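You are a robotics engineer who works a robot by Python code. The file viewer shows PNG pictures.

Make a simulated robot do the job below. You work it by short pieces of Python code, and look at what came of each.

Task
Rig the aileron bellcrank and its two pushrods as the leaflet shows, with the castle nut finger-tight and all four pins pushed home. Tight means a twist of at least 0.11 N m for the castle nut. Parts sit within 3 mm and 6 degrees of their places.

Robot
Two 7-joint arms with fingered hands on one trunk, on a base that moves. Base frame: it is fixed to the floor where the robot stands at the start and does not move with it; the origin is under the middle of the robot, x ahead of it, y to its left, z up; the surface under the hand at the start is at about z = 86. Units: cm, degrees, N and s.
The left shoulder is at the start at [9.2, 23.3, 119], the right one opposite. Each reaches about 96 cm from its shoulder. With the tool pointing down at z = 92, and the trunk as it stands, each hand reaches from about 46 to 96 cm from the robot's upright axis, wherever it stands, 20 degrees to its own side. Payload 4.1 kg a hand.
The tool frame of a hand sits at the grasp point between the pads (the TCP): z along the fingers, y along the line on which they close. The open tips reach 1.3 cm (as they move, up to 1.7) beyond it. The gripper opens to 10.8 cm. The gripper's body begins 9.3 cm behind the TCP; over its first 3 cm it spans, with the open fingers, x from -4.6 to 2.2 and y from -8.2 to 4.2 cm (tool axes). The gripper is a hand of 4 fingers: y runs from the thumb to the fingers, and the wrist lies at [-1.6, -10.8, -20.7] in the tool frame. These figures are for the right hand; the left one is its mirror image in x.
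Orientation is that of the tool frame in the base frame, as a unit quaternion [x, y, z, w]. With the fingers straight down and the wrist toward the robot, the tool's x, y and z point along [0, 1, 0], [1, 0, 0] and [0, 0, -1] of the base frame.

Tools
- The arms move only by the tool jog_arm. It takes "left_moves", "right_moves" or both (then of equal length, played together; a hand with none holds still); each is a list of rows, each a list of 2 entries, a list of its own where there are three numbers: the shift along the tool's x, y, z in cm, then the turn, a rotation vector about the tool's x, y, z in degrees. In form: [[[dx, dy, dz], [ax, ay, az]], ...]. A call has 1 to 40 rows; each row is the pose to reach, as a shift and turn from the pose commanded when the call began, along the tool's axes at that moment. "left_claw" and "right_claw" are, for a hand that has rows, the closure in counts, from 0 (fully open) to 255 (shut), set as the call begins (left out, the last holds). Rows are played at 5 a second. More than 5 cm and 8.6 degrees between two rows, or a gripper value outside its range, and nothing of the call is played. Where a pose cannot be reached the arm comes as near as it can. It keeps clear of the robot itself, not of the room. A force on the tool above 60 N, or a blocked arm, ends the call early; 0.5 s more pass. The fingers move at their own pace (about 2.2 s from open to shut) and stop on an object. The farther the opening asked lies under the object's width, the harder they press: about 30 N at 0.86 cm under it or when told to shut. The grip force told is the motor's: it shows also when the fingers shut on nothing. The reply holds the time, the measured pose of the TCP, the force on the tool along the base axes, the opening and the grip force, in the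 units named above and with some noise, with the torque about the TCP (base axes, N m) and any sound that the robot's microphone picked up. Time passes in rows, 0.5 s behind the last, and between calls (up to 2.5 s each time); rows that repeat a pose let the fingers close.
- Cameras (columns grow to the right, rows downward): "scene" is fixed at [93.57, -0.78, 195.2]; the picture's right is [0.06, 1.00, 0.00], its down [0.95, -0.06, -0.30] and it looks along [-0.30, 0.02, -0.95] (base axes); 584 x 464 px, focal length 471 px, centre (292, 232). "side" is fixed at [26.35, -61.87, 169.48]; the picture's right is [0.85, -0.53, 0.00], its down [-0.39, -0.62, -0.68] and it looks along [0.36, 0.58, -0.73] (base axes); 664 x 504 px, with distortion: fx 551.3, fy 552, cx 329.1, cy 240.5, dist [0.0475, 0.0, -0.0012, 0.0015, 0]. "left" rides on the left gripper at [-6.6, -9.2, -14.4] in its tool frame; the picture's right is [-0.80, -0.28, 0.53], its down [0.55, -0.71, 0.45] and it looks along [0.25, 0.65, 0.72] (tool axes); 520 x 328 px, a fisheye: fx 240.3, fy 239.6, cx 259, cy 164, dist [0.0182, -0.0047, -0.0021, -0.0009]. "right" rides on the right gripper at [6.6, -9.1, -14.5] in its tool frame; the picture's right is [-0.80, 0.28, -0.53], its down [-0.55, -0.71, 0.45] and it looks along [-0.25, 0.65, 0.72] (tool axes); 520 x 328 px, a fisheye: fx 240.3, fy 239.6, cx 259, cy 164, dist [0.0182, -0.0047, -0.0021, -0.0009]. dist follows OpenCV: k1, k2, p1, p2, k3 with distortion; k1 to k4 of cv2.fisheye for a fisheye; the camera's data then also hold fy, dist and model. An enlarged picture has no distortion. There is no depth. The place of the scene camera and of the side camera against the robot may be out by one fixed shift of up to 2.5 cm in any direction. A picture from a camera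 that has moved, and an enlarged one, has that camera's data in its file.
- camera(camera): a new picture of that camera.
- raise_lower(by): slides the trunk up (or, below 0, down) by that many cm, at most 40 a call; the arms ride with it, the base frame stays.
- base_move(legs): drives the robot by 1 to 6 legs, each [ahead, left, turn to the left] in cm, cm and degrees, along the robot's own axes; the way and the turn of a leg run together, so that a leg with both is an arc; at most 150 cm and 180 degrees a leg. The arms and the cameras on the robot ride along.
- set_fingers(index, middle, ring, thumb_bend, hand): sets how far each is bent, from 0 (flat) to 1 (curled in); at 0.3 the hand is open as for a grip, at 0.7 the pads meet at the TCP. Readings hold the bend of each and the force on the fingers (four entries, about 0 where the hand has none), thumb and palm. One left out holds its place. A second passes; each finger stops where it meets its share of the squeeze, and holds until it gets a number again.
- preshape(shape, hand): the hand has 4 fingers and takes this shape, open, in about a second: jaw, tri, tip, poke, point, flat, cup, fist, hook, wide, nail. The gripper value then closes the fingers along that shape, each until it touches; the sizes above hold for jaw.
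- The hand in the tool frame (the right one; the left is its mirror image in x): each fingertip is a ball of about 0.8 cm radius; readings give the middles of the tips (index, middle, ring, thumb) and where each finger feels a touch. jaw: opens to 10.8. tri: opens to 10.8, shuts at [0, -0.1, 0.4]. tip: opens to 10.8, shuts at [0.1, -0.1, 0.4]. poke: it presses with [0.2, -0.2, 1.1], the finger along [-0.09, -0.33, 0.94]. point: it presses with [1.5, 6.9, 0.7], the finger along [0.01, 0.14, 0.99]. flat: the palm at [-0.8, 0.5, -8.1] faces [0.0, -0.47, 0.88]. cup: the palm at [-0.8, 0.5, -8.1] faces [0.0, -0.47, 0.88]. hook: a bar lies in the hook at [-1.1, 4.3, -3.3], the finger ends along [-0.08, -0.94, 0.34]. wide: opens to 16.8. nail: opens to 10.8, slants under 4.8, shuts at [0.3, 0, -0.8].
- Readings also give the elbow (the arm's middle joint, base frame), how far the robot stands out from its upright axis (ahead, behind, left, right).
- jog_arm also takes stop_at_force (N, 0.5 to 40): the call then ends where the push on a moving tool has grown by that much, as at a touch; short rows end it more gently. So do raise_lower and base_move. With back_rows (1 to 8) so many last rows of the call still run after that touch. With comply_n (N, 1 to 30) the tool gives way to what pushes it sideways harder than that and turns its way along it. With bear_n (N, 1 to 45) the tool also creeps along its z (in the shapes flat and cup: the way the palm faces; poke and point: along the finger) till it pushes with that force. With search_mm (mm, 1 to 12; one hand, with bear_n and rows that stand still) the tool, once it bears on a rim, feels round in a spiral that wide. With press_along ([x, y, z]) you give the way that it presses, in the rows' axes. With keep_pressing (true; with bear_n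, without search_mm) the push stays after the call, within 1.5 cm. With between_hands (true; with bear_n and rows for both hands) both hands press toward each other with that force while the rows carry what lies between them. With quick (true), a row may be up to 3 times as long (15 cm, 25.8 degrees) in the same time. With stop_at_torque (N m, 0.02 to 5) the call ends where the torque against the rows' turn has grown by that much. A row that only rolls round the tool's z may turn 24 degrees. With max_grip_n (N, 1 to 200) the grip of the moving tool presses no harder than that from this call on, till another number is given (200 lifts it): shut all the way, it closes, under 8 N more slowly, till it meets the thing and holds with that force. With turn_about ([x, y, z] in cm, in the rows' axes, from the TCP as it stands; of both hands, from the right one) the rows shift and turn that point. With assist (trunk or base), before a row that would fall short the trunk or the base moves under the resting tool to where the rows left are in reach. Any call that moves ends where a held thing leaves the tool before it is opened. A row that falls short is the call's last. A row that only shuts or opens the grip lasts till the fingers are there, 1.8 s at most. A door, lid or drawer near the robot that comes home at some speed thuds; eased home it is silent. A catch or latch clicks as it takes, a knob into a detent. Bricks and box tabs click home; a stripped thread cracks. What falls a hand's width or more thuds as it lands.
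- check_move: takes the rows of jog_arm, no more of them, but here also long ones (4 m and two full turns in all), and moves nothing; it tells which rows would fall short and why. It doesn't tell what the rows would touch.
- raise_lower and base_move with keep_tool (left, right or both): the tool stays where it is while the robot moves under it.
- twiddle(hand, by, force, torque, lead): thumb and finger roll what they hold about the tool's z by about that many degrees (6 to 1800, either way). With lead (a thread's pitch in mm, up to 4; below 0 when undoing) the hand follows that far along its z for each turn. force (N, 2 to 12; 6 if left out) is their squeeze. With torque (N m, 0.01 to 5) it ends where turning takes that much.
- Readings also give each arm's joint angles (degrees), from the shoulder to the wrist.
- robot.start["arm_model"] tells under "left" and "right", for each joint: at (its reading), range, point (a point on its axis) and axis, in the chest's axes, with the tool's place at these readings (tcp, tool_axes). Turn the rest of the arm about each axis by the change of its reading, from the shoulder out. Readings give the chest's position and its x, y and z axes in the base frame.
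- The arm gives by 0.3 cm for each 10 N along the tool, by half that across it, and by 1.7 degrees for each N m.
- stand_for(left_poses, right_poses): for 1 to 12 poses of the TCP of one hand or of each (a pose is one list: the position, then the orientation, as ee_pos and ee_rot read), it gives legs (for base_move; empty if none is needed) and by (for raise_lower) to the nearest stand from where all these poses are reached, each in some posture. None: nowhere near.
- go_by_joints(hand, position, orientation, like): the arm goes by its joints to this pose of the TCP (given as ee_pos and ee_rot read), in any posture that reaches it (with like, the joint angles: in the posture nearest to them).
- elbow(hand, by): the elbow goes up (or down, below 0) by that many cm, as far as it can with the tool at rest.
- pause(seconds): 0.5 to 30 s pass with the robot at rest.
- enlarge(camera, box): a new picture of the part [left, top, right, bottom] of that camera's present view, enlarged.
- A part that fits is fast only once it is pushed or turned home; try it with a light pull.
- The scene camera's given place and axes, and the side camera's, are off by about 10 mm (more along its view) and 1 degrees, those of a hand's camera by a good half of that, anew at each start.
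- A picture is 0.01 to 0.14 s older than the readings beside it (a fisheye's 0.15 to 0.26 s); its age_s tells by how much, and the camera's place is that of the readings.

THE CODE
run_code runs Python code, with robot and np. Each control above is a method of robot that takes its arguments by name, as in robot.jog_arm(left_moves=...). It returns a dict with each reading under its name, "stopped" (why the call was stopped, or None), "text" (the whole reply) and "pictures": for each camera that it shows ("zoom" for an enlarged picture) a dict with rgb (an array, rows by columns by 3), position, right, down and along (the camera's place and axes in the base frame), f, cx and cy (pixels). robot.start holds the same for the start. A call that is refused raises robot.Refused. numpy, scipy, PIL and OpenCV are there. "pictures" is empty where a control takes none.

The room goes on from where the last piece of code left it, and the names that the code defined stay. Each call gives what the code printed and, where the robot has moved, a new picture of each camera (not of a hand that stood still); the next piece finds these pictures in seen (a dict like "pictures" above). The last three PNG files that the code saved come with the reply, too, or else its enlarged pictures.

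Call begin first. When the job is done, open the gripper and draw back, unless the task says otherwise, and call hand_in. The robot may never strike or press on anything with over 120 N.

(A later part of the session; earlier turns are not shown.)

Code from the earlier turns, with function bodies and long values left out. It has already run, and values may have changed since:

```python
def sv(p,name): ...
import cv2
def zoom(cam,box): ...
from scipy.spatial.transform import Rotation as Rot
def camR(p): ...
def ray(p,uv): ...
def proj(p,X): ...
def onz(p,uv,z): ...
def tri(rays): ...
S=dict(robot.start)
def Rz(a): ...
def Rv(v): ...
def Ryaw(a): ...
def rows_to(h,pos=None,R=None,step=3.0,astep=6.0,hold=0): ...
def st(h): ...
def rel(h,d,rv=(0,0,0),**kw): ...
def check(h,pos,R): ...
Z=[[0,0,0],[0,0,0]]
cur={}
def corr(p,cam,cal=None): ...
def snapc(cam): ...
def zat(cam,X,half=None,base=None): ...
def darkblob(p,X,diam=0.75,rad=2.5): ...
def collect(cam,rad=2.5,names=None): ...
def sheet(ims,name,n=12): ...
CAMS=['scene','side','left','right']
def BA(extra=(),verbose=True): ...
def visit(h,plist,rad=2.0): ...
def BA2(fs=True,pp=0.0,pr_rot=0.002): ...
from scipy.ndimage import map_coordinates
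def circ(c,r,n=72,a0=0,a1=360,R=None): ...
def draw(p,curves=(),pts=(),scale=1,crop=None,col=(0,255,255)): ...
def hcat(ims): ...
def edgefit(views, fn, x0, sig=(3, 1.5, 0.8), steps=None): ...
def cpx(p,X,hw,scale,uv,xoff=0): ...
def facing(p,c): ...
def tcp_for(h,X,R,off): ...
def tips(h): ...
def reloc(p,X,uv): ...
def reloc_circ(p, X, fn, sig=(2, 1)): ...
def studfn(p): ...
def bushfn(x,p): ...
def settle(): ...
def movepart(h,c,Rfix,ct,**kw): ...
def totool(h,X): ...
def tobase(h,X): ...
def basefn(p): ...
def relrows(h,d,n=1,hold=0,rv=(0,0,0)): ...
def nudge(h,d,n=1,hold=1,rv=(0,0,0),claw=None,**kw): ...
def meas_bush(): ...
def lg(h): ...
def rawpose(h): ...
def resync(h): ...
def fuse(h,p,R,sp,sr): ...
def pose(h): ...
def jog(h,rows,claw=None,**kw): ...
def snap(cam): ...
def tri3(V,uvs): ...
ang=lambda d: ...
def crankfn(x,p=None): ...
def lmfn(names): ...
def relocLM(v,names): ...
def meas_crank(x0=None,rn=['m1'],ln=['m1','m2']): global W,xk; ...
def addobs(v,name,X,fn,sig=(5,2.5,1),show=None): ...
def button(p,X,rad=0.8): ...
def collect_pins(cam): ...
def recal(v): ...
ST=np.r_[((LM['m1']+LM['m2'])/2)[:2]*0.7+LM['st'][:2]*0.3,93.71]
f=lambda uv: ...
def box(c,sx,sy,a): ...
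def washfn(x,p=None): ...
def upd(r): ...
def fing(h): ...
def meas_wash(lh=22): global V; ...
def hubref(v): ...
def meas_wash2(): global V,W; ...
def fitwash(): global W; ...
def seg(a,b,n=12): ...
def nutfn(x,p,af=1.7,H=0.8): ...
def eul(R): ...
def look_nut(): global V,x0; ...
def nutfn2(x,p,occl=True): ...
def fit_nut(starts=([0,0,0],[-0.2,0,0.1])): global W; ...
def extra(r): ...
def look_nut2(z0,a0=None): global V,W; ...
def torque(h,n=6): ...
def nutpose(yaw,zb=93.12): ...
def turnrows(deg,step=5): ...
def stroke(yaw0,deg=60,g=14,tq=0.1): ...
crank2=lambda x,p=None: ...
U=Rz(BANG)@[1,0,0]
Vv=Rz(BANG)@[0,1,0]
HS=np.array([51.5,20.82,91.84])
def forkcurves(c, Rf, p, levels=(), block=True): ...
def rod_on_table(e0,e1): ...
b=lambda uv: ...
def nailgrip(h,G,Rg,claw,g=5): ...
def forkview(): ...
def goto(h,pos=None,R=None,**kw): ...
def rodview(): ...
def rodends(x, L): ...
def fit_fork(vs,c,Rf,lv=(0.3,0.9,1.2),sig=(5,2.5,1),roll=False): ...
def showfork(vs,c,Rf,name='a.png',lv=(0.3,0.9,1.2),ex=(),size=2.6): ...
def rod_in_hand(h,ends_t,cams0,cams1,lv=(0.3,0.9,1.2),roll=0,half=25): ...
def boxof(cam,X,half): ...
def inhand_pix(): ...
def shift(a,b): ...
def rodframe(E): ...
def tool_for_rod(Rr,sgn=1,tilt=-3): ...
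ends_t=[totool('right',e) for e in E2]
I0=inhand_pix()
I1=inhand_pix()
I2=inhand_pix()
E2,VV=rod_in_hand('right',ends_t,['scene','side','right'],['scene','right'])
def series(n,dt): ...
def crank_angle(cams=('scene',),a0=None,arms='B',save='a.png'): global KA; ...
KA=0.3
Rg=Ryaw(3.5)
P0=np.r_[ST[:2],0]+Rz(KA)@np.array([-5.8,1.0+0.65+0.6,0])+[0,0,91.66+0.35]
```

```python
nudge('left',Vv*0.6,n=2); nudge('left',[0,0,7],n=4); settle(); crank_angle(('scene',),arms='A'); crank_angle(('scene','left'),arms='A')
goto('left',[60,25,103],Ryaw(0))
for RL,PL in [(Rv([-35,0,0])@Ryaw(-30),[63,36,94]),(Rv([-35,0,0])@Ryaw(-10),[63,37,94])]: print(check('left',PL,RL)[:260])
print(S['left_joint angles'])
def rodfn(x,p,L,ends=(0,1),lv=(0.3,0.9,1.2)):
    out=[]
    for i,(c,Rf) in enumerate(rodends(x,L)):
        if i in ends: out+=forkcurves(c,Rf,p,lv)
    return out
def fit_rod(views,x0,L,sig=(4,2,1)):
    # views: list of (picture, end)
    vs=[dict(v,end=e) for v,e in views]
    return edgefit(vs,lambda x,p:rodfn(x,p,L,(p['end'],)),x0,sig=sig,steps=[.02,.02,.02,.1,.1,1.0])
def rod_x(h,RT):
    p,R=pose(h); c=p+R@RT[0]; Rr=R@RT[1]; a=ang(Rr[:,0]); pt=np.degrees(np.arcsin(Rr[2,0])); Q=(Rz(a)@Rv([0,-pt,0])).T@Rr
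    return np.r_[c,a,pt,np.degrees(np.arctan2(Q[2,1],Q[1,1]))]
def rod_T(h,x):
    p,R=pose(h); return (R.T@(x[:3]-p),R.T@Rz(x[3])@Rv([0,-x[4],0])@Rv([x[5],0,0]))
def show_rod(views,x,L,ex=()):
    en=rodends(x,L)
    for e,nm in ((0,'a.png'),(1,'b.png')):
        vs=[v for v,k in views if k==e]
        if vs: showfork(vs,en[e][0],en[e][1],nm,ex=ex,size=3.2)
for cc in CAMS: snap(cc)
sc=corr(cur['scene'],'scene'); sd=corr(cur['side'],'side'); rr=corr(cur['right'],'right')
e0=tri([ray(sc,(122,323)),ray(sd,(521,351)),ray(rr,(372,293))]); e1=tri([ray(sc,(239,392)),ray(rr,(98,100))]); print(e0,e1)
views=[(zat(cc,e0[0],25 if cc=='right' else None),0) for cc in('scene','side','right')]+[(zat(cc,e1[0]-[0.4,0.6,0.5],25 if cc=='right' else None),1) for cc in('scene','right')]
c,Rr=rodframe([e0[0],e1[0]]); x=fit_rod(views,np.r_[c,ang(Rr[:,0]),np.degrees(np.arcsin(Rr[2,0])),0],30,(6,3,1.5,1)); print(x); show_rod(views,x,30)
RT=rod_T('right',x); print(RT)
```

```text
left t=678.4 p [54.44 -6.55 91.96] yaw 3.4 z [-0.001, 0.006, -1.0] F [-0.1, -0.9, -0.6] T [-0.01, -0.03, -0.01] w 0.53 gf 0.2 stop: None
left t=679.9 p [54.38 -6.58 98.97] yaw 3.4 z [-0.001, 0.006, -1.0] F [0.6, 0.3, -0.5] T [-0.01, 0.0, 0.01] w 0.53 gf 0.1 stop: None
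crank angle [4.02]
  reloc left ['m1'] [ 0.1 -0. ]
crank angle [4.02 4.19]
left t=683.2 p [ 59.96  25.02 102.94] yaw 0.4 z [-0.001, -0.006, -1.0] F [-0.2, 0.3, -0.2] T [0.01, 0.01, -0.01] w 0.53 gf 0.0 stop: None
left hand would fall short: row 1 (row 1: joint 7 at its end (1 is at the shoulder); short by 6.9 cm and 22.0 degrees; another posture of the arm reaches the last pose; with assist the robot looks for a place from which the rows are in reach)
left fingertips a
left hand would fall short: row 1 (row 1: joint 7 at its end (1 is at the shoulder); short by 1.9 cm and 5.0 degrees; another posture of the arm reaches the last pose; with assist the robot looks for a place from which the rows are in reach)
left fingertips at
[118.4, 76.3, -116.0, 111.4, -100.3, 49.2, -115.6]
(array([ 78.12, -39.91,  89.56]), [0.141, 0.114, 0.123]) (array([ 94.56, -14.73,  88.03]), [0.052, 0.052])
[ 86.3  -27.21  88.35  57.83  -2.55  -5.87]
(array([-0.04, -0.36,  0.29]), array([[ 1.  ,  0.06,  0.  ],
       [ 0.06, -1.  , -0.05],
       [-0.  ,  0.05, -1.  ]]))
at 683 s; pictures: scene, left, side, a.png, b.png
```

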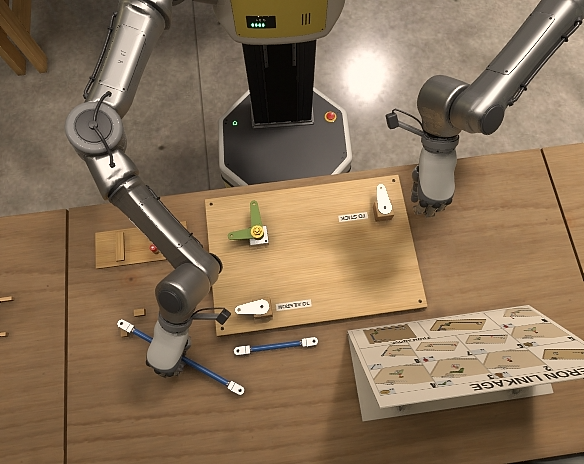

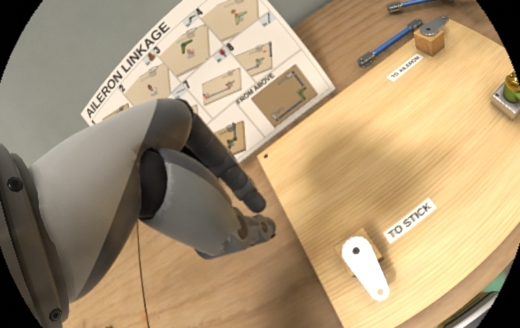

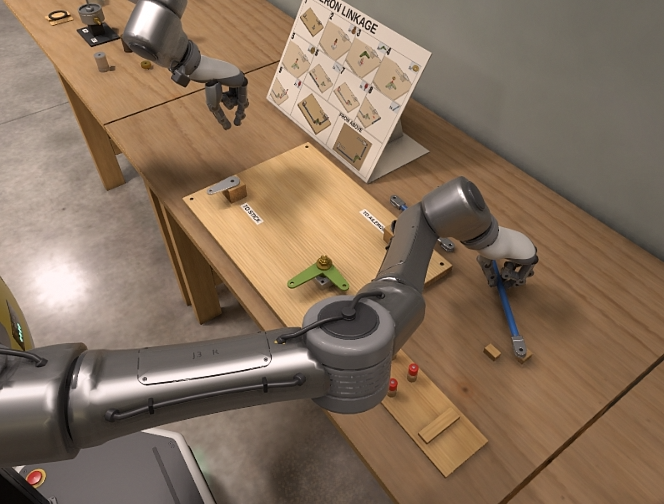

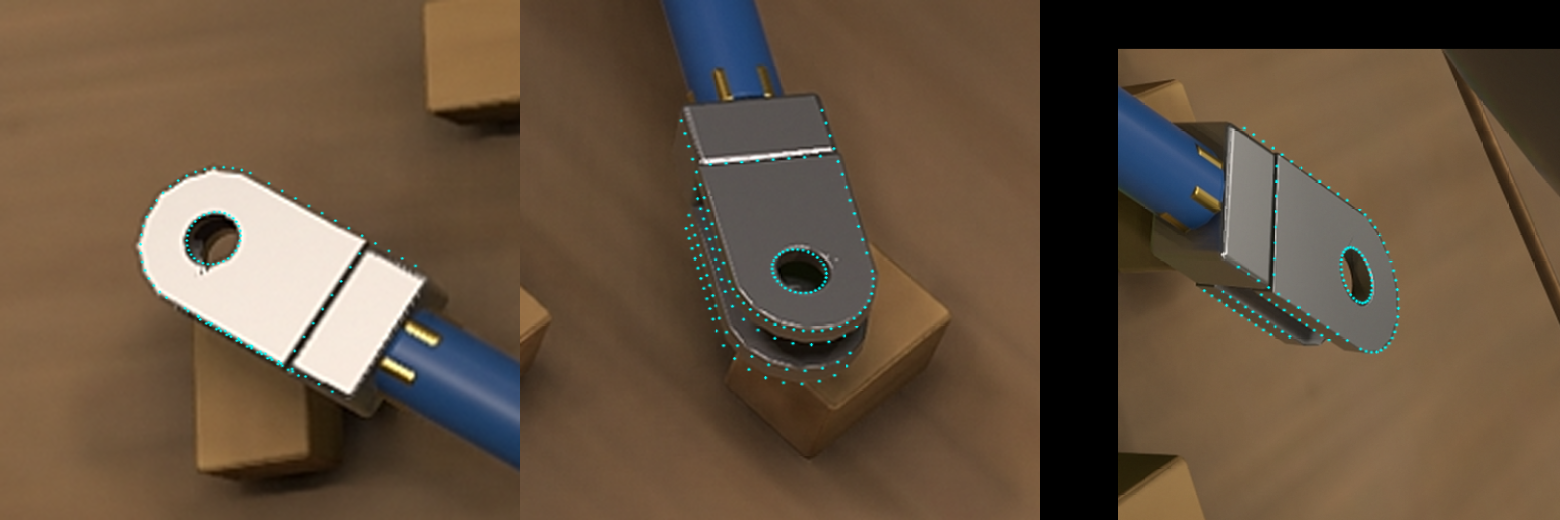

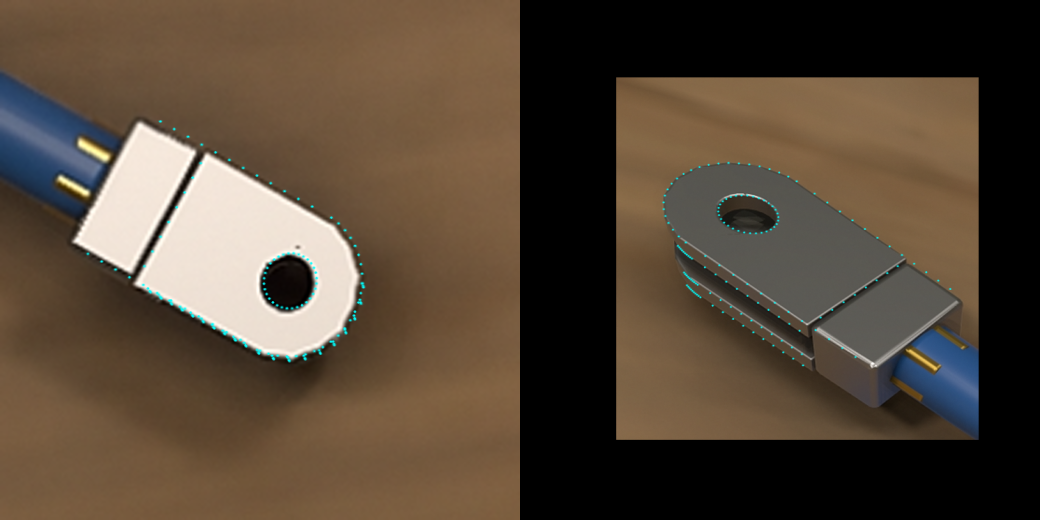

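```python
goto('left',[52,38,116],Ryaw(0))
q=Rot.from_matrix(Ryaw(-20)).as_quat()
r=upd(robot.go_by_joints(hand='left',position=[52,38,116],orientation=q.tolist(),like=[65,85,-50,125,80,-85,45])); resync('left'); st('left'); print(S['left_joint angles'],S['left_elbow']); fing('right')
RL=Rv([-30,0,0])@Ryaw(-60); PL=[61.5,32,96]
print(check('left',PL,RL)[:300])
```

```text
left t=685.9 p [ 51.96  37.99 115.99] yaw 0.1 z [0.001, 0.001, -1.0] F [0.6, 0.2, 0.1] T [0.02, 0.0, 0.01] w 0.53 gf 0.0 stop: None
left t=690.5 p [ 51.97  37.92 115.98] yaw -20.2 z [-0.003, -0.002, -1.0] F [-0.3, -0.3, 1.0] T [0.01, 0.01, 0.0] w 0.53 gf 0.1 stop: None
[65.3, 105.3, -39.1, 127.7, 102.4, -65.5, 27.8] [13.0, 59.65, 128.36]
tri w 0.38 bend [0.7, 0.7, 1.0, 0.65] tips [[0.87, 0.83, 0.45], [-0.97, 0.65, 0.48], [0.0, -1.44, 0.26]] ff [14.1, 13.6, 0.1, 0.0, 27.7, 0.1] touch [[0.93, 0.28, 0.35], [-0.98, 0.24, 0.25], None, [0.0, -0.9, 0.31]] mean None
every row is in reach
left fingertips at the last pose, as now bent (base frame): [[62.1, 31.0, 96.1], [62.2, 35.4, 100.1], [63.5, 36.9, 100.2], [61.0, 32.9, 95.3]]
at 691 s; pictures: scene, left, side
```

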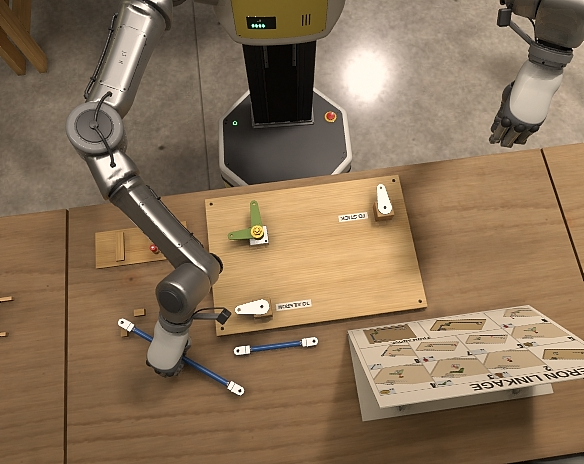

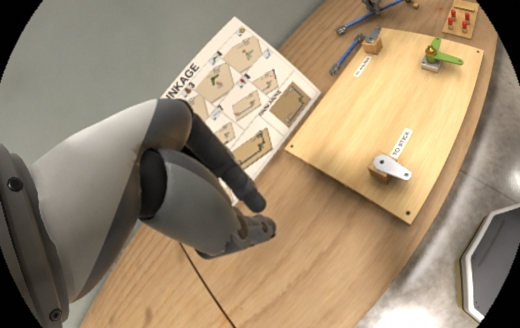

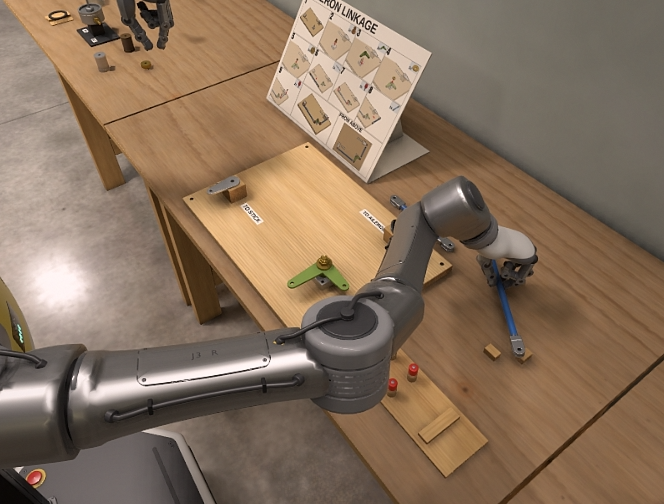

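```python
RL=Rv([-42,0,0])@Ryaw(-60); PL=np.array([61,32,94])
goto('left',PL+[0,0,12],RL); goto('left',PL,RL); print(S['left_joint angles'],S['left_elbow'])
def rod_goal(h,c,yaw,RT,pitch=0,roll=0):
    Rr=Rz(yaw)@Rv([0,-pitch,0])@Rv([roll,0,0]); R=Rr@RT[1].T; return np.array(c)-R@RT[0],R
A0=HS-30*Vv; RCF=(HS+A0)/2; RCF[2]=91.85-0.2; print(A0,RCF,np.r_[ST[:2],0]-7*U)
rel('right',[0,0,10],step=1.0); fing('right')
goto('right',*rod_goal('right',[75,-20,98.5],93.5,RT),step=1.2,astep=2.5); fing('right')
goto('right',*rod_goal('right',RCF-2.6*U+[0,0,6.8],93.5,RT),step=1.5); fing('right'); print(S['right_joint angles'],S['right_elbow'])
```

```text
left t=693.8 p [ 61.13  32.04 106.01] yaw -51.9 z [0.004, -0.667, -0.745] F [0.9, 1.4, -1.3] T [0.02, -0.03, 0.0] w 0.53 gf 0.0 stop: None
left t=695.4 p [61.03 32.01 93.98] yaw -52.3 z [-0.002, -0.669, -0.743] F [-0.1, -0.6, 0.9] T [-0.01, 0.0, 0.01] w 0.53 gf 0.0 stop: None
[29.0, 68.0, -19.9, 90.4, 140.3, -59.9, -50.7] [22.82, 57.69, 104.64]
[53.34 -9.12 91.84] [52.42  5.85 91.65] [53.32 -9.11  0.  ]
right t=697.9 p [ 86.62 -27.27  98.69] yaw -28.6 z [0.022, -0.067, -0.998] F [-0.2, 0.8, -1.5] T [0.01, 0.01, -0.05] w 0.38 gf 30.1 stop: None
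tri w 0.38 bend [0.7, 0.7, 1.0, 0.64] tips [[0.92, 0.61, 0.44], [-0.75, 0.7, 0.29], [-0.03, -1.48, 0.33]] ff [13.4, 15.3, 0.0, 0.0, 28.7, 0.1] touch [[1.09, 0.18, 0.45], [-0.79, 0.2, 0.23], None, [-0.01, -0.9, 0.24]] mean None
right t=701.4 p [ 75.33 -20.04  98.78] yaw 7.2 z [-0.046, -0.003, -0.999] F [0.6, 0.0, -1.1] T [-0.03, 0.01, 0.03] w 0.43 gf 30.3 stop: None
tri w 0.43 bend [0.7, 0.7, 1.0, 0.64] tips [[1.02, 0.7, 0.42], [-0.91, 0.73, 0.42], [0.01, -1.41, 0.17]] ff [11.2, 15.1, 0.0, 0.0, 26.3, 0.0] touch [[1.02, 0.29, 0.43], [-1.01, 0.18, 0.29], None, [0.05, -0.85, 0.32]] mean None
right t=707.1 p [50.25  5.81 98.68] yaw 7.1 z [-0.046, -0.003, -0.999] F [-0.3, -0.2, -1.6] T [0.02, 0.02, 0.03] w 0.43 gf 30.1 stop: None
tri w 0.43 bend [0.7, 0.7, 1.0, 0.64] tips [[1.02, 0.7, 0.42], [-0.91, 0.73, 0.42], [0.01, -1.41, 0.17]] ff [11.4, 15.0, 0.0, 0.1, 26.3, 0.0] touch [[1.07, 0.32, 0.42], [-0.91, 0.2, 0.36], None, [0.0, -0.91, 0.24]] mean None
[90.8, 34.3, -80.1, 132.0, 57.1, -92.9, 110.1] [46.72, -30.69, 121.34]
at 707 s; pictures: scene, right, left, side
```

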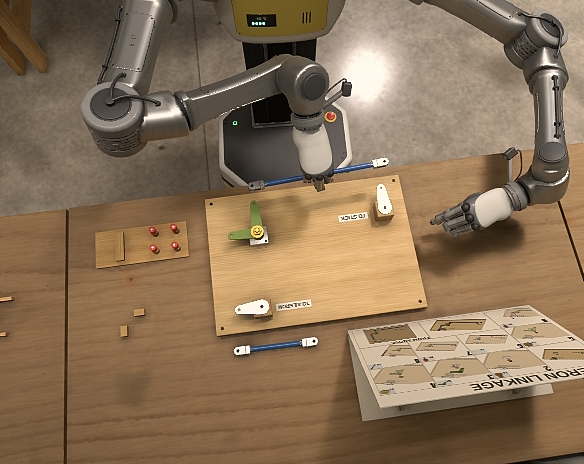

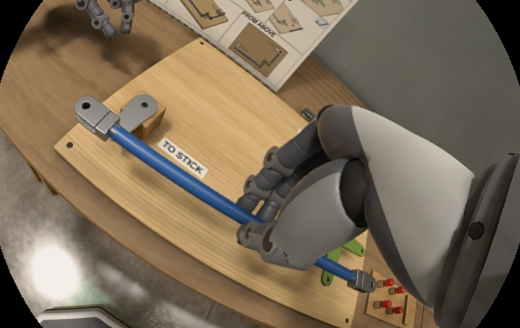

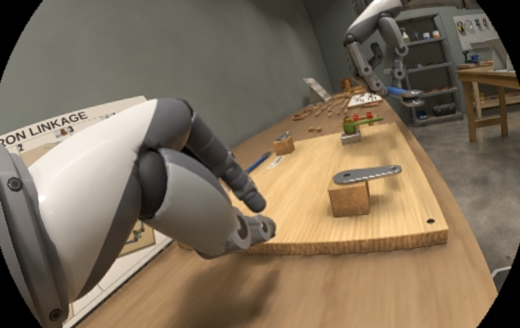

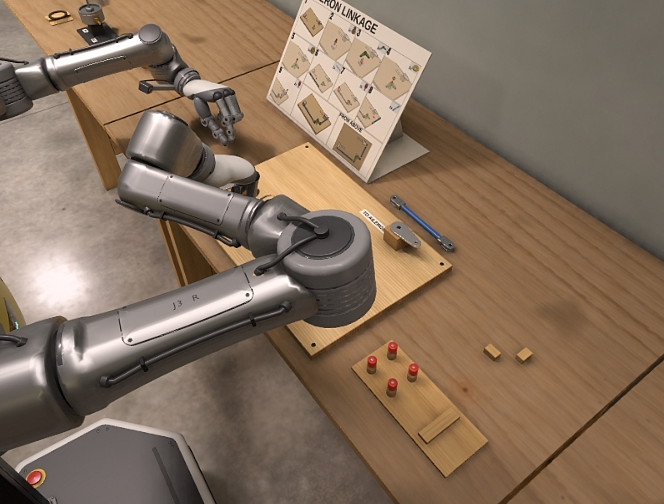

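```python
for cc in CAMS: snap(cc)
sc=corr(cur['scene'],'scene'); rr=corr(cur['right'],'right')
e0=tri([ray(sc,(253,186)),ray(rr,(372,282))]); e1=tri([ray(sc,(385.5,162)),ray(rr,(86,105))]); print(e0,e1)
c,Rr=rodframe([e0[0],e1[0]]); x0=np.r_[c,ang(Rr[:,0]),np.degrees(np.arcsin(Rr[2,0])),0]
def rod_views(x,L,spec):
    en=rodends(x,L); return [(zat(cc,en[e][0]-en[e][1][:,0]*0.7-[0,0,0.5],hf),e) for cc,e,hf in spec]
views=rod_views(x0,30,[('scene',0,None),('right',0,25),('scene',1,None),('right',1,28),('left',1,25)])
x=fit_rod(views,x0,30,(6,3,1.5,1)); print(x0,x); show_rod(views,x,30); RT=rod_T('right',x); print(RT)
```

```text
(array([51.81, -8.7 , 98.96]), [0.031, 0.031]) (array([48.26, 21.1 , 98.67]), [0.045, 0.045])
[50.04  6.2  98.22 96.8  -0.55  0.  ] [49.9   5.97 98.26 96.7   0.17 -0.32]
(array([ 0.13, -0.26,  0.31]), array([[ 1.  ,  0.01,  0.  ],
       [ 0.01, -1.  , -0.05],
       [ 0.  ,  0.05, -1.  ]]))
at 707 s; pictures: a.png, b.png
```

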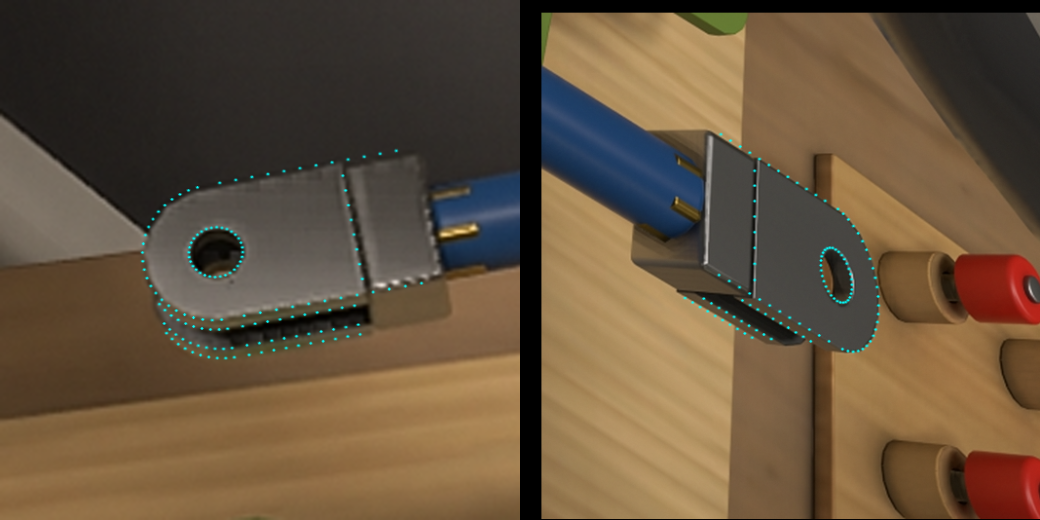

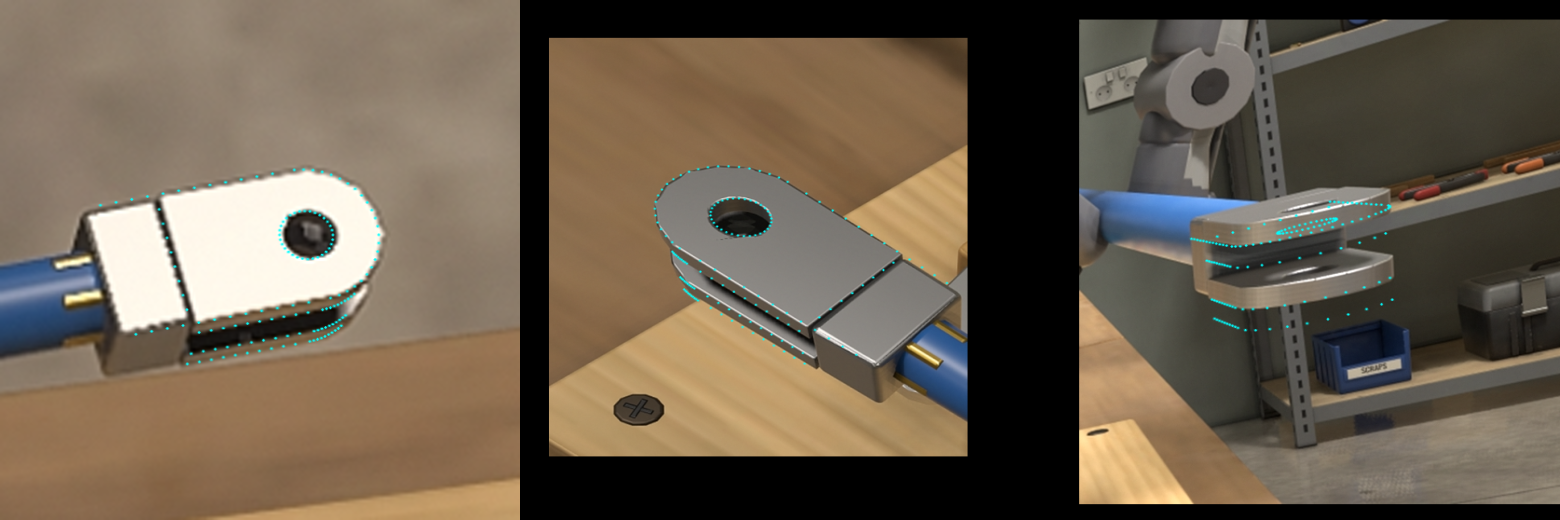

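```python
goto('right',*rod_goal('right',RCF-2.7*U+[0,0,3],93.5,RT),step=1.0,astep=1)
goto('right',*rod_goal('right',RCF-2.7*U,93.5,RT),step=0.6,hold=1,stop_at_force=3); settle(); fing('right')
def platefn(Hc,out_dir,v):
    # lever tip: hole and rounded end, top and bottom edge where they face the camera
    f=facing(v,Hc)
    def fn(c):
        o=[circ(c,0.335,32),circ(c,0.88,24,out_dir-85,out_dir+85)]
        d=(f-out_dir+180)%360-180; a0,a1=max(-85,d-75),min(85,d+75)
        if a1-a0>20: o.append(circ(c-[0,0,0.4],0.88,16,out_dir+a0,out_dir+a1))
        return o
    return fn
HS[2]=91.85; AH=np.r_[ST[:2],91.85]+Rz(4.1)@[-7,0,0]
def meas_rod(h,L,spec,refs,show=True,sig=(4,2,1)):
    global RT,views
    for cc in set(s_[0] for s_ in spec): snap(cc)
    x0=rod_x(h,RT); en=rodends(x0,L); views=[]
    for cc,e,hf in spec:
        Hc,od=refs[e]; v=zat(cc,(en[e][0]+Hc)/2-en[e][1][:,0]*0.4-[0,0,0.4],hf)
        if np.linalg.norm(en[e][0]-Hc)>1.7:
            v,d=reloc_circ(v,Hc,platefn(Hc,od,v),sig=(4,2,1)); print('  reloc',cc,e,d)
        views.append((v,e))
    x=fit_rod(views,x0,L,sig); RT=rod_T(h,x); en=rodends(x,L)
    print('pred',x0,'\nmeas',x)
    for e in (0,1):
        d=en[e][0]-refs[e][0]-[0,0,0.4]; print(' end',e,'dU %.3f dV %.3f dz %.3f'%(d@U,d@Vv,d[2]))
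        vs=[v for v,k in views if k==e]
        if show and vs:
            ims=[]
            for v in vs: ims+=showfork([v],en[e][0],en[e][1],None,ex=platefn(*refs[e],v)(refs[e][0]),size=3.6)
            sv(hcat(ims),'ab'[e]+'.png')
    return x
SPEC=[('scene',0,None),('right',0,28),('left',0,22),('scene',1,None),('right',1,40),('left',1,32)]
REFS=[(AH,183.5),(HS,183.5)]
x=meas_rod('right',30,SPEC,REFS)
```

```text
right t=708.4 p [49.97  5.62 94.96] yaw 3.9 z [-0.051, -0.003, -0.999] F [-0.6, -0.2, -0.5] T [0.01, -0.02, -0.01] w 0.43 gf 29.5 stop: None
right t=711.0 p [50.03  5.55 91.98] yaw 3.9 z [-0.051, -0.003, -0.999] F [0.2, -0.9, -0.5] T [0.01, -0.03, -0.01] w 0.44 gf 30.1 stop: None
tri w 0.44 bend [0.7, 0.7, 1.0, 0.64] tips [[1.02, 0.7, 0.42], [-0.96, 0.72, 0.37], [0.01, -1.41, 0.17]] ff [11.7, 14.8, 0.0, 0.1, 26.4, 0.0] touch [[1.01, 0.29, 0.37], [-0.89, 0.22, 0.33], None, [0.04, -0.89, 0.34]] mean [0.34, -0.12, -1.05]
  reloc scene 0 [ 0.04 -0.04]
  reloc right 0 [0.07 0.13]
  reloc left 0 [ 0.05 -0.15]
  reloc scene 1 [0.05 0.03]
  reloc right 1 [-0.05  0.05]
  reloc left 1 [ 0.08 -0.11]
pred [49.77  5.63 91.68 93.4  -0.1  -0.05] 
meas [49.9   5.48 91.86 93.09 -0.41 -0.32]
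 end 0 dU -2.635 dV -0.153 dz 0.322
 end 1 dU -2.431 dV -0.208 dz 0.105
at 712 s; pictures: scene, right, side, a.png, b.png
```

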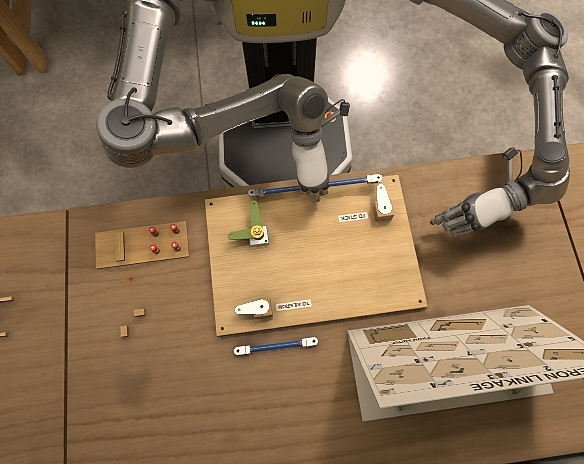

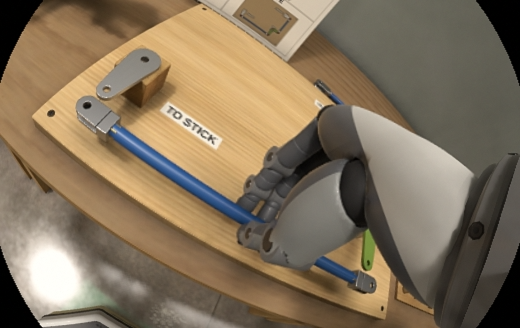

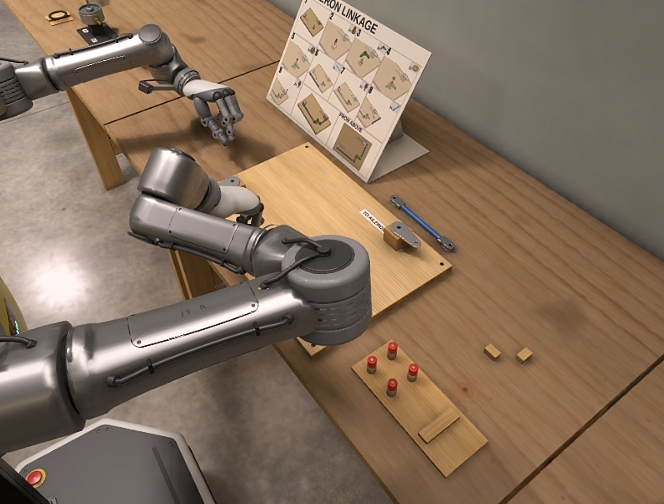

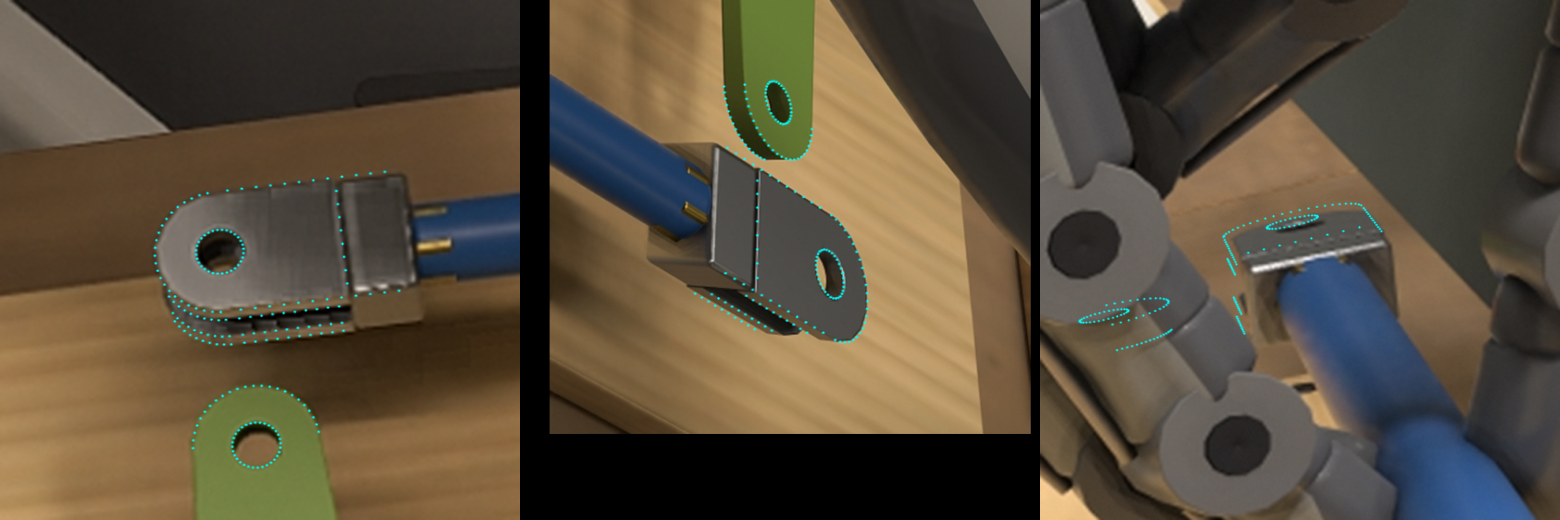

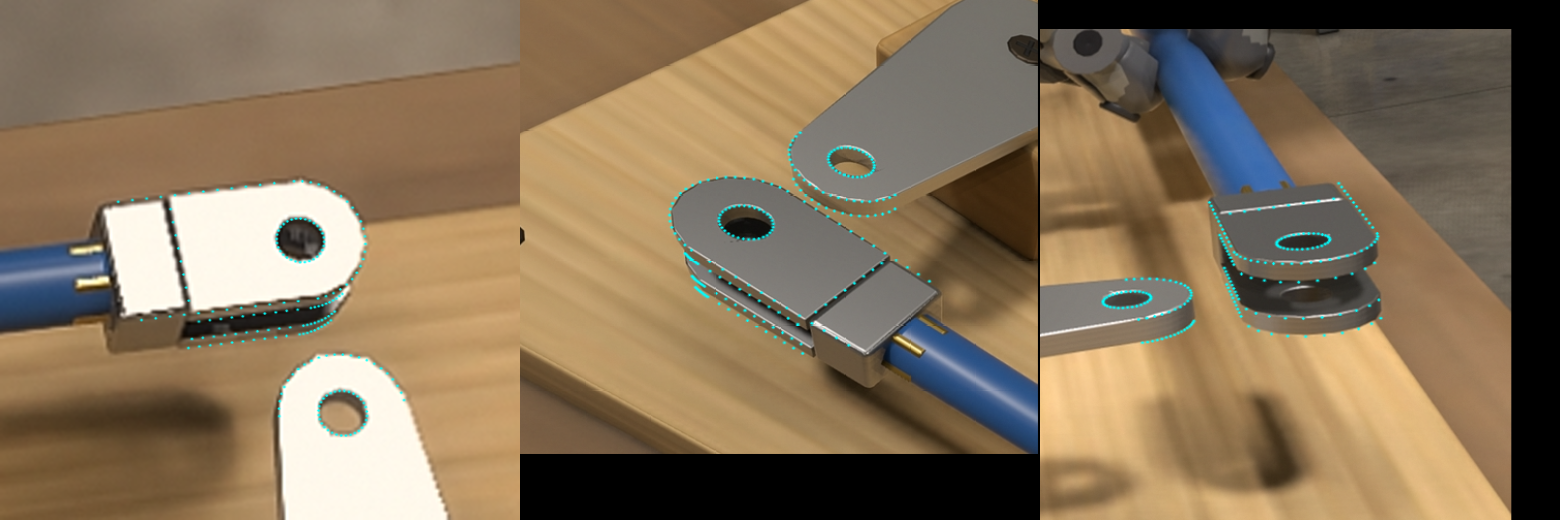

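```python
en=rodends(x,30); v=[v for v,e in views if v['cam']=='left' and e==1][0]; c,Rf=en[1]
g=cv2.GaussianBlur(v['rgb'].astype(np.float32).mean(2),(0,0),0.5); f=np.degrees(np.arctan2(*(Rf.T@(v['position']-c))[[1,0]]))
zz=np.arange(-0.16,1.4,0.02)
prof=[map_coordinates(g,(proj(v,circ(c-Rf[:,2]*z,0.89,15,f-25,f+25,R=Rf))-0.5).T[::-1],order=1).mean() for z in zz]
print(' '.join('%.2f:%d'%(z,q) for z,q in zip(zz,prof)))
f=facing(v,HS); zz=np.arange(-0.16,0.6,0.02)
prof=[map_coordinates(g,(proj(v,circ(HS-[0,0,z],0.89,15,100,130))-0.5).T[::-1],order=1).mean() for z in zz]
print(' '.join('%.2f:%d'%(z,q) for z,q in zip(zz,prof)))
sv(draw(v,[],crop=((c+HS)/2-[0,0,0.3],170),scale=3),'a.png')
```

```text
-0.16:91 -0.14:91 -0.12:91 -0.10:91 -0.08:91 -0.06:95 -0.04:126 -0.02:164 -0.00:147 0.02:104 0.04:93 0.06:95 0.08:93 0.10:92 0.12:93 0.14:94 0.16:95 0.18:93 0.20:92 0.22:93 0.24:94 0.26:91 0.28:68 0.30:45 0.32:42 0.34:46 0.36:55 0.38:73 0.40:76 0.42:62 0.44:52 0.46:48 0.48:47 0.50:46 0.52:45 0.54:45 0.56:46 0.58:45 0.60:45 0.62:48 0.64:53 0.66:58 0.68:60 0.70:61 0.72:60 0.74:58 0.76:58 0.78:59 0.80:63 0.82:67 0.84:75 0.86:116 0.88:162 0.90:139 0.92:102 0.94:97 0.96:98 0.98:97 1.00:95 1.02:96 1.04:98 1.06:98 1.08:97 1.10:95 1.12:96 1.14:95 1.16:105 1.18:144 1.20:172 1.22:174 1.24:174 1.26:174 1.28:174 1.30:173 1.32:173 1.34:173 1.36:173 1.38:173
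-0.16:125 -0.14:125 -0.12:125 -0.10:125 -0.08:125 -0.06:132 -0.04:177 -0.02:212 -0.00:170 0.02:119 0.04:111 0.06:112 0.08:110 0.10:109 0.12:110 0.14:112 0.16:112 0.18:110 0.20:109 0.22:110 0.24:112 0.26:112 0.28:110 0.30:108 0.32:109 0.34:107 0.36:110 0.38:126 0.40:137 0.42:137 0.44:137 0.46:138 0.48:138 0.50:139 0.52:140 0.54:140 0.56:141 0.58:141
at 712 s; pictures: a.png
```

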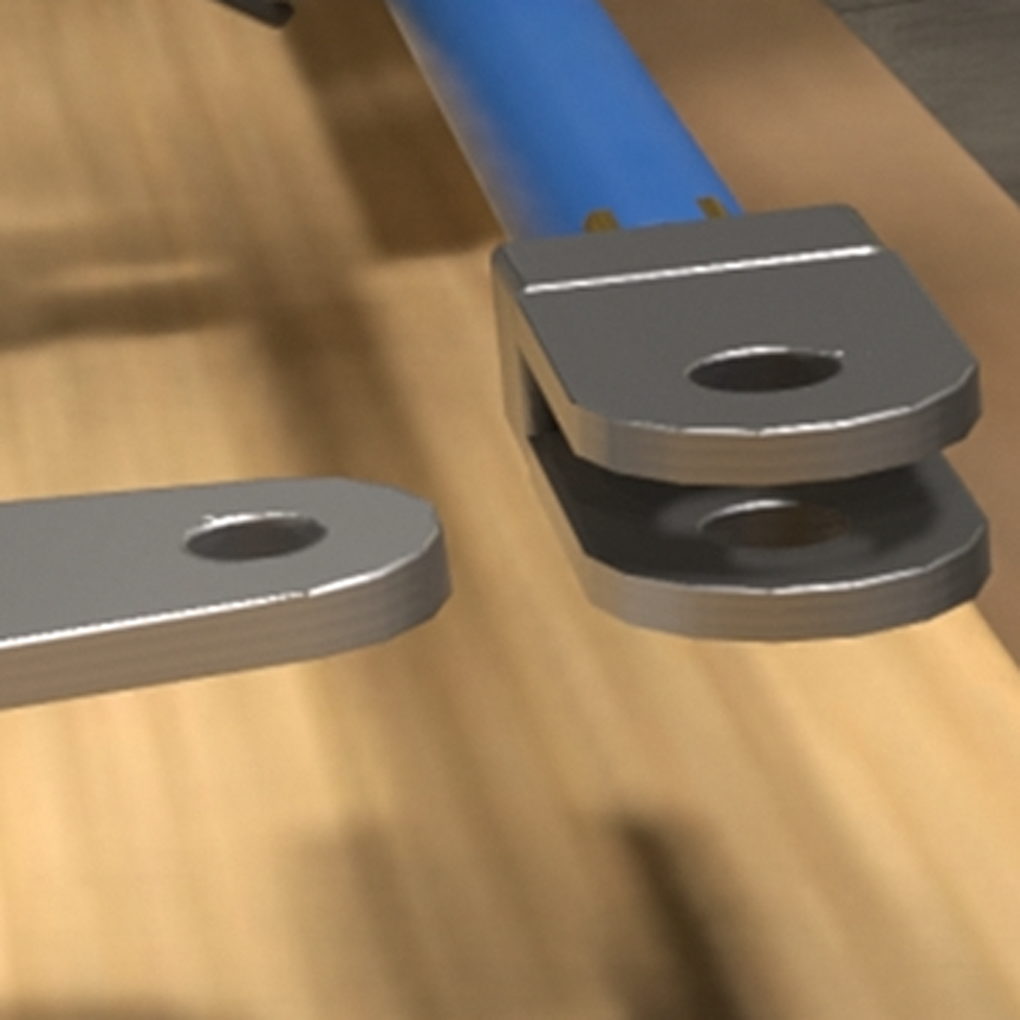

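```python
import inspect
names=['goto','nudge','jog','rel','pose','meas_rod','rod_goal','rod_x','rod_T','rodends','fit_rod','rod_views','show_rod','platefn','edgefit','reloc_circ','relocLM','crank_angle','zat','zoom','snap','draw','hcat','sv','movepart','tcp_for','tool_for_rod','rod_on_table','rod_in_hand','rodframe','nailgrip','button','torque','settle','st','fing','tips','circ','seg','forkcurves','fit_fork','showfork','check','extra','resync','cur','corr','proj','onz','tri','tri3','cpx','crankfn','ray','totool','tobase']
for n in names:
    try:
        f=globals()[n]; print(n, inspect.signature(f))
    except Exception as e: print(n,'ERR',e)
print(SPEC); print(REFS); print(RT); print(RCF, HS, AH, KA)
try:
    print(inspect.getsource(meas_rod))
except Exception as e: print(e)
st()
```

```text
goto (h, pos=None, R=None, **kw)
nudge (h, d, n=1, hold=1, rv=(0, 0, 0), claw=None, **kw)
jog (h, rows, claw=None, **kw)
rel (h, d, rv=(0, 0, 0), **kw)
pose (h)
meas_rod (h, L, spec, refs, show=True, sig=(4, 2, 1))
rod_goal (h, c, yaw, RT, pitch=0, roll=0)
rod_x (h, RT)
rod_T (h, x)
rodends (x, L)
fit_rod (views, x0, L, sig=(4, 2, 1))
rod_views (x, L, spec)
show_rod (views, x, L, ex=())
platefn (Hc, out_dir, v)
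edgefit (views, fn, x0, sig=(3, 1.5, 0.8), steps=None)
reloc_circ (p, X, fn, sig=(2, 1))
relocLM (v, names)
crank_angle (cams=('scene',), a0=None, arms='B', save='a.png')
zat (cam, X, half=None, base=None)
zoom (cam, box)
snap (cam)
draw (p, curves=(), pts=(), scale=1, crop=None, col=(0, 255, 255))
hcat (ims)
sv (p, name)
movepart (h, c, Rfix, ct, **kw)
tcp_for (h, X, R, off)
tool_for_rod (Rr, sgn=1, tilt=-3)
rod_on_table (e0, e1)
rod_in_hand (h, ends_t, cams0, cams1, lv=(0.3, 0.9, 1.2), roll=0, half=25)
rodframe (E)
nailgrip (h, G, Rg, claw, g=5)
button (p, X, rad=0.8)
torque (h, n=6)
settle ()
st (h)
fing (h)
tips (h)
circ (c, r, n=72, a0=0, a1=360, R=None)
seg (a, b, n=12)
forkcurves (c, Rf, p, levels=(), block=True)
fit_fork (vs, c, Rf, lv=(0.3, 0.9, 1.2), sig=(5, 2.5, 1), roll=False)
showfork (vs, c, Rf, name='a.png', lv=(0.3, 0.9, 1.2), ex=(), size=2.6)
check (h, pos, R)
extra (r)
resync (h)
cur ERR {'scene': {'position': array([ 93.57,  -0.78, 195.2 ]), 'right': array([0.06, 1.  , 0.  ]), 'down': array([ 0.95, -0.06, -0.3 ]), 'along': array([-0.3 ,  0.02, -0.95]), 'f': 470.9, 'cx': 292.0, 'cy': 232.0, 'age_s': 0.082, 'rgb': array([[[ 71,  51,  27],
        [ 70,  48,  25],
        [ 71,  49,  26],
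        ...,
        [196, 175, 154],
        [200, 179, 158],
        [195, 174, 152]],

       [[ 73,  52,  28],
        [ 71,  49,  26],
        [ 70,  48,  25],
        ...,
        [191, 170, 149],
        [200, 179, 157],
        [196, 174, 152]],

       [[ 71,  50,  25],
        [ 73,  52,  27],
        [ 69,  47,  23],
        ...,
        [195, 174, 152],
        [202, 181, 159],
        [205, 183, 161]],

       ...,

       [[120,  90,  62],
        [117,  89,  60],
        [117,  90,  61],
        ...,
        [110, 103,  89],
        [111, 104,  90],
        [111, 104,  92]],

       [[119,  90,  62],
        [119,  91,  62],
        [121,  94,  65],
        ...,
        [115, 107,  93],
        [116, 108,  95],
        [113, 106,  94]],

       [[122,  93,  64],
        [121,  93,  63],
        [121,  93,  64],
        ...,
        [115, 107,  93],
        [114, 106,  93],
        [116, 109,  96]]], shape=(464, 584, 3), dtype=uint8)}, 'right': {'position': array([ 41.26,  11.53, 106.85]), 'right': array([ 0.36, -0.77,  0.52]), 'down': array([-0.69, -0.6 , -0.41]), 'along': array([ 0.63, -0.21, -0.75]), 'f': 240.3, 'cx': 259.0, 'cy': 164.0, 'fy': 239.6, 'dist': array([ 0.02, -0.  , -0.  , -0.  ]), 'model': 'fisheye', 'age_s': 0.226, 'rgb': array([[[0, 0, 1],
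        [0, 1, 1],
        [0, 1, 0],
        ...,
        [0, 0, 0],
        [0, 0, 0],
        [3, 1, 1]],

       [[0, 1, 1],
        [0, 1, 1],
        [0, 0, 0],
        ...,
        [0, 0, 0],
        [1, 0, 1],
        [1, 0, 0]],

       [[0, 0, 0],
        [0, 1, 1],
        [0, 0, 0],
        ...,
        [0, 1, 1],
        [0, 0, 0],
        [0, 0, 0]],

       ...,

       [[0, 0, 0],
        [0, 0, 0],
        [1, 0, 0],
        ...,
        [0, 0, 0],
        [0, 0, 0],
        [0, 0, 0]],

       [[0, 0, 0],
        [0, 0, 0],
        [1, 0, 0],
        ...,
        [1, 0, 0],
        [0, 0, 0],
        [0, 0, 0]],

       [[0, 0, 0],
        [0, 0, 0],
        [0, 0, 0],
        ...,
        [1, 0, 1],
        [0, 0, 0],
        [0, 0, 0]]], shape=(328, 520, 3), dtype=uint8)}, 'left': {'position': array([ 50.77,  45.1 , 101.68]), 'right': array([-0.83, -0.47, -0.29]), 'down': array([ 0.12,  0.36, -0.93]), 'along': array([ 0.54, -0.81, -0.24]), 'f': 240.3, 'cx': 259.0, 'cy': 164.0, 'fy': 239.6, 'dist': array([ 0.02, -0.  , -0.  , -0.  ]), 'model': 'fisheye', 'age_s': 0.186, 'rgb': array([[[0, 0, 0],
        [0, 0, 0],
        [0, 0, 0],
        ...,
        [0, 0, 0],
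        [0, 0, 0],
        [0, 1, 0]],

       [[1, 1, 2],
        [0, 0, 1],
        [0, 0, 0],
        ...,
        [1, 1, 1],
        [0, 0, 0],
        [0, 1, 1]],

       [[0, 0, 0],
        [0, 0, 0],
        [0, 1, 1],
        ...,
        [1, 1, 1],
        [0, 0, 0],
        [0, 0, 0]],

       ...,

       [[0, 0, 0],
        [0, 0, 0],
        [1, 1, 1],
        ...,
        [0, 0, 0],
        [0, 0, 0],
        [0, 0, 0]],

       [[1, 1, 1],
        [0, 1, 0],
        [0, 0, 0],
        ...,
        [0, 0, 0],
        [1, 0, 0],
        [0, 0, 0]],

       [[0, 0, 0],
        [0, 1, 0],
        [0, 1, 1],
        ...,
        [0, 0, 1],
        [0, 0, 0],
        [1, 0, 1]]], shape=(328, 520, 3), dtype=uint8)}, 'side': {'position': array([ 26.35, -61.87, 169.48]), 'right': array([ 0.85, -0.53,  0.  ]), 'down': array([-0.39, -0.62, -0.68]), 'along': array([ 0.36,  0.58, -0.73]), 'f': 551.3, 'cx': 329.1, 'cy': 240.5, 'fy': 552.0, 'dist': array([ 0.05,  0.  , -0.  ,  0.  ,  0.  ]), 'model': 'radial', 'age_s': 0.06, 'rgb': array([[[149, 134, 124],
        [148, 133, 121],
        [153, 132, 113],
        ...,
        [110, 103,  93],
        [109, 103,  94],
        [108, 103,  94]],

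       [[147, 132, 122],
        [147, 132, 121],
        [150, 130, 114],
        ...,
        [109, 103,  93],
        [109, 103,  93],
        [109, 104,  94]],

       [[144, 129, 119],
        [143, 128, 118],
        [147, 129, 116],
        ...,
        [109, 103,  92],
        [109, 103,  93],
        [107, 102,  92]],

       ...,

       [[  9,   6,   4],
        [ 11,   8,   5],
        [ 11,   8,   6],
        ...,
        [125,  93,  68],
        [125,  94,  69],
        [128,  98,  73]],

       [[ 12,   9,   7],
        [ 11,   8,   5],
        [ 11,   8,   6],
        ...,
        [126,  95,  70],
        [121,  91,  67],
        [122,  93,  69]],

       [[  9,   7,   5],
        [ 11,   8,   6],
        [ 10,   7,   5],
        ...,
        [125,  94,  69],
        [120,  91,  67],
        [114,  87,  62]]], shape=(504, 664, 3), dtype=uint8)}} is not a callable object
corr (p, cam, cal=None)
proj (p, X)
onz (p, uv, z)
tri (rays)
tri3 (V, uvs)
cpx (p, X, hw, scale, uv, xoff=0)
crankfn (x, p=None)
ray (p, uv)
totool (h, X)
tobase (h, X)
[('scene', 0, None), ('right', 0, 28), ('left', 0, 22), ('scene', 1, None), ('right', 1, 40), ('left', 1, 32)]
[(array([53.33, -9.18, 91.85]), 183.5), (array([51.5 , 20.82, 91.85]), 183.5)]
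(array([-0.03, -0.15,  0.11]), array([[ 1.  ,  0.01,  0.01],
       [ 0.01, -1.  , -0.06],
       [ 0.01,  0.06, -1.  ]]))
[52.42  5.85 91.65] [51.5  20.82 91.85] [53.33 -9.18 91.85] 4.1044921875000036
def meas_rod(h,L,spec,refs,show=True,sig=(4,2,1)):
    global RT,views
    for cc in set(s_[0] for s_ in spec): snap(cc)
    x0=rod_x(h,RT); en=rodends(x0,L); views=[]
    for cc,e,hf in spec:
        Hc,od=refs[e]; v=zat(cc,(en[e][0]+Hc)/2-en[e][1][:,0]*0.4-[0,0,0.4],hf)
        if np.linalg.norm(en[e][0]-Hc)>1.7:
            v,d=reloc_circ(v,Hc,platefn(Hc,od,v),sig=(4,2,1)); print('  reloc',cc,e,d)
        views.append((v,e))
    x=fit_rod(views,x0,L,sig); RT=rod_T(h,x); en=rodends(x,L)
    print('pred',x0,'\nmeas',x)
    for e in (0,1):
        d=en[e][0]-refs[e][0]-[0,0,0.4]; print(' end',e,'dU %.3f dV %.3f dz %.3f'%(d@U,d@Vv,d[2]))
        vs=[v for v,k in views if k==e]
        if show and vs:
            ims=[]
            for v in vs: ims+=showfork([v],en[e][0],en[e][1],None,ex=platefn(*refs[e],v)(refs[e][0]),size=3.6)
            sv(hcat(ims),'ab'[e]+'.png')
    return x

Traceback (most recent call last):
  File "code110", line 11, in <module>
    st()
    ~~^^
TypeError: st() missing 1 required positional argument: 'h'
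at 712 s; pictures: none, as the robot has not moved
```

```python
SPEC=[('scene',0,None),('right',0,28),('scene',1,None),('right',1,40),('left',1,32)]
x=meas_rod('right',30,SPEC,REFS); st('right'); fing('right')
sv(hcat([cur['scene']['rgb'],cur['side']['rgb']]),'c.png')
```

```text
reloc scene 0 [ 0.04 -0.04]
  reloc right 0 [0.07 0.13]
  reloc scene 1 [0.05 0.03]
  reloc right 1 [-0.06  0.05]
  reloc left 1 [ 0.08 -0.11]
pred [49.9   5.48 91.86 93.09 -0.41 -0.32] 
meas [49.9   5.48 91.87 93.1  -0.41 -0.32]
 end 0 dU -2.633 dV -0.151 dz 0.323
 end 1 dU -2.431 dV -0.206 dz 0.107
right t=711.5 p [50.06  5.53 91.97] yaw 3.9 z [-0.05, -0.004, -0.999] F [-0.7, 0.8, -1.3] T [0.02, 0.01, -0.02] w 0.44 gf 30.3 stop: None
tri w 0.44 bend [0.7, 0.7, 1.0, 0.64] tips [[1.02, 0.7, 0.42], [-0.96, 0.72, 0.37], [0.01, -1.41, 0.17]] ff [11.7, 14.8, 0.0, 0.1, 26.4, 0.0] touch [[1.01, 0.29, 0.37], [-0.89, 0.22, 0.33], None, [0.04, -0.89, 0.34]] mean [0.34, -0.12, -1.05]
at 712 s; pictures: a.png, b.png, c.png
```

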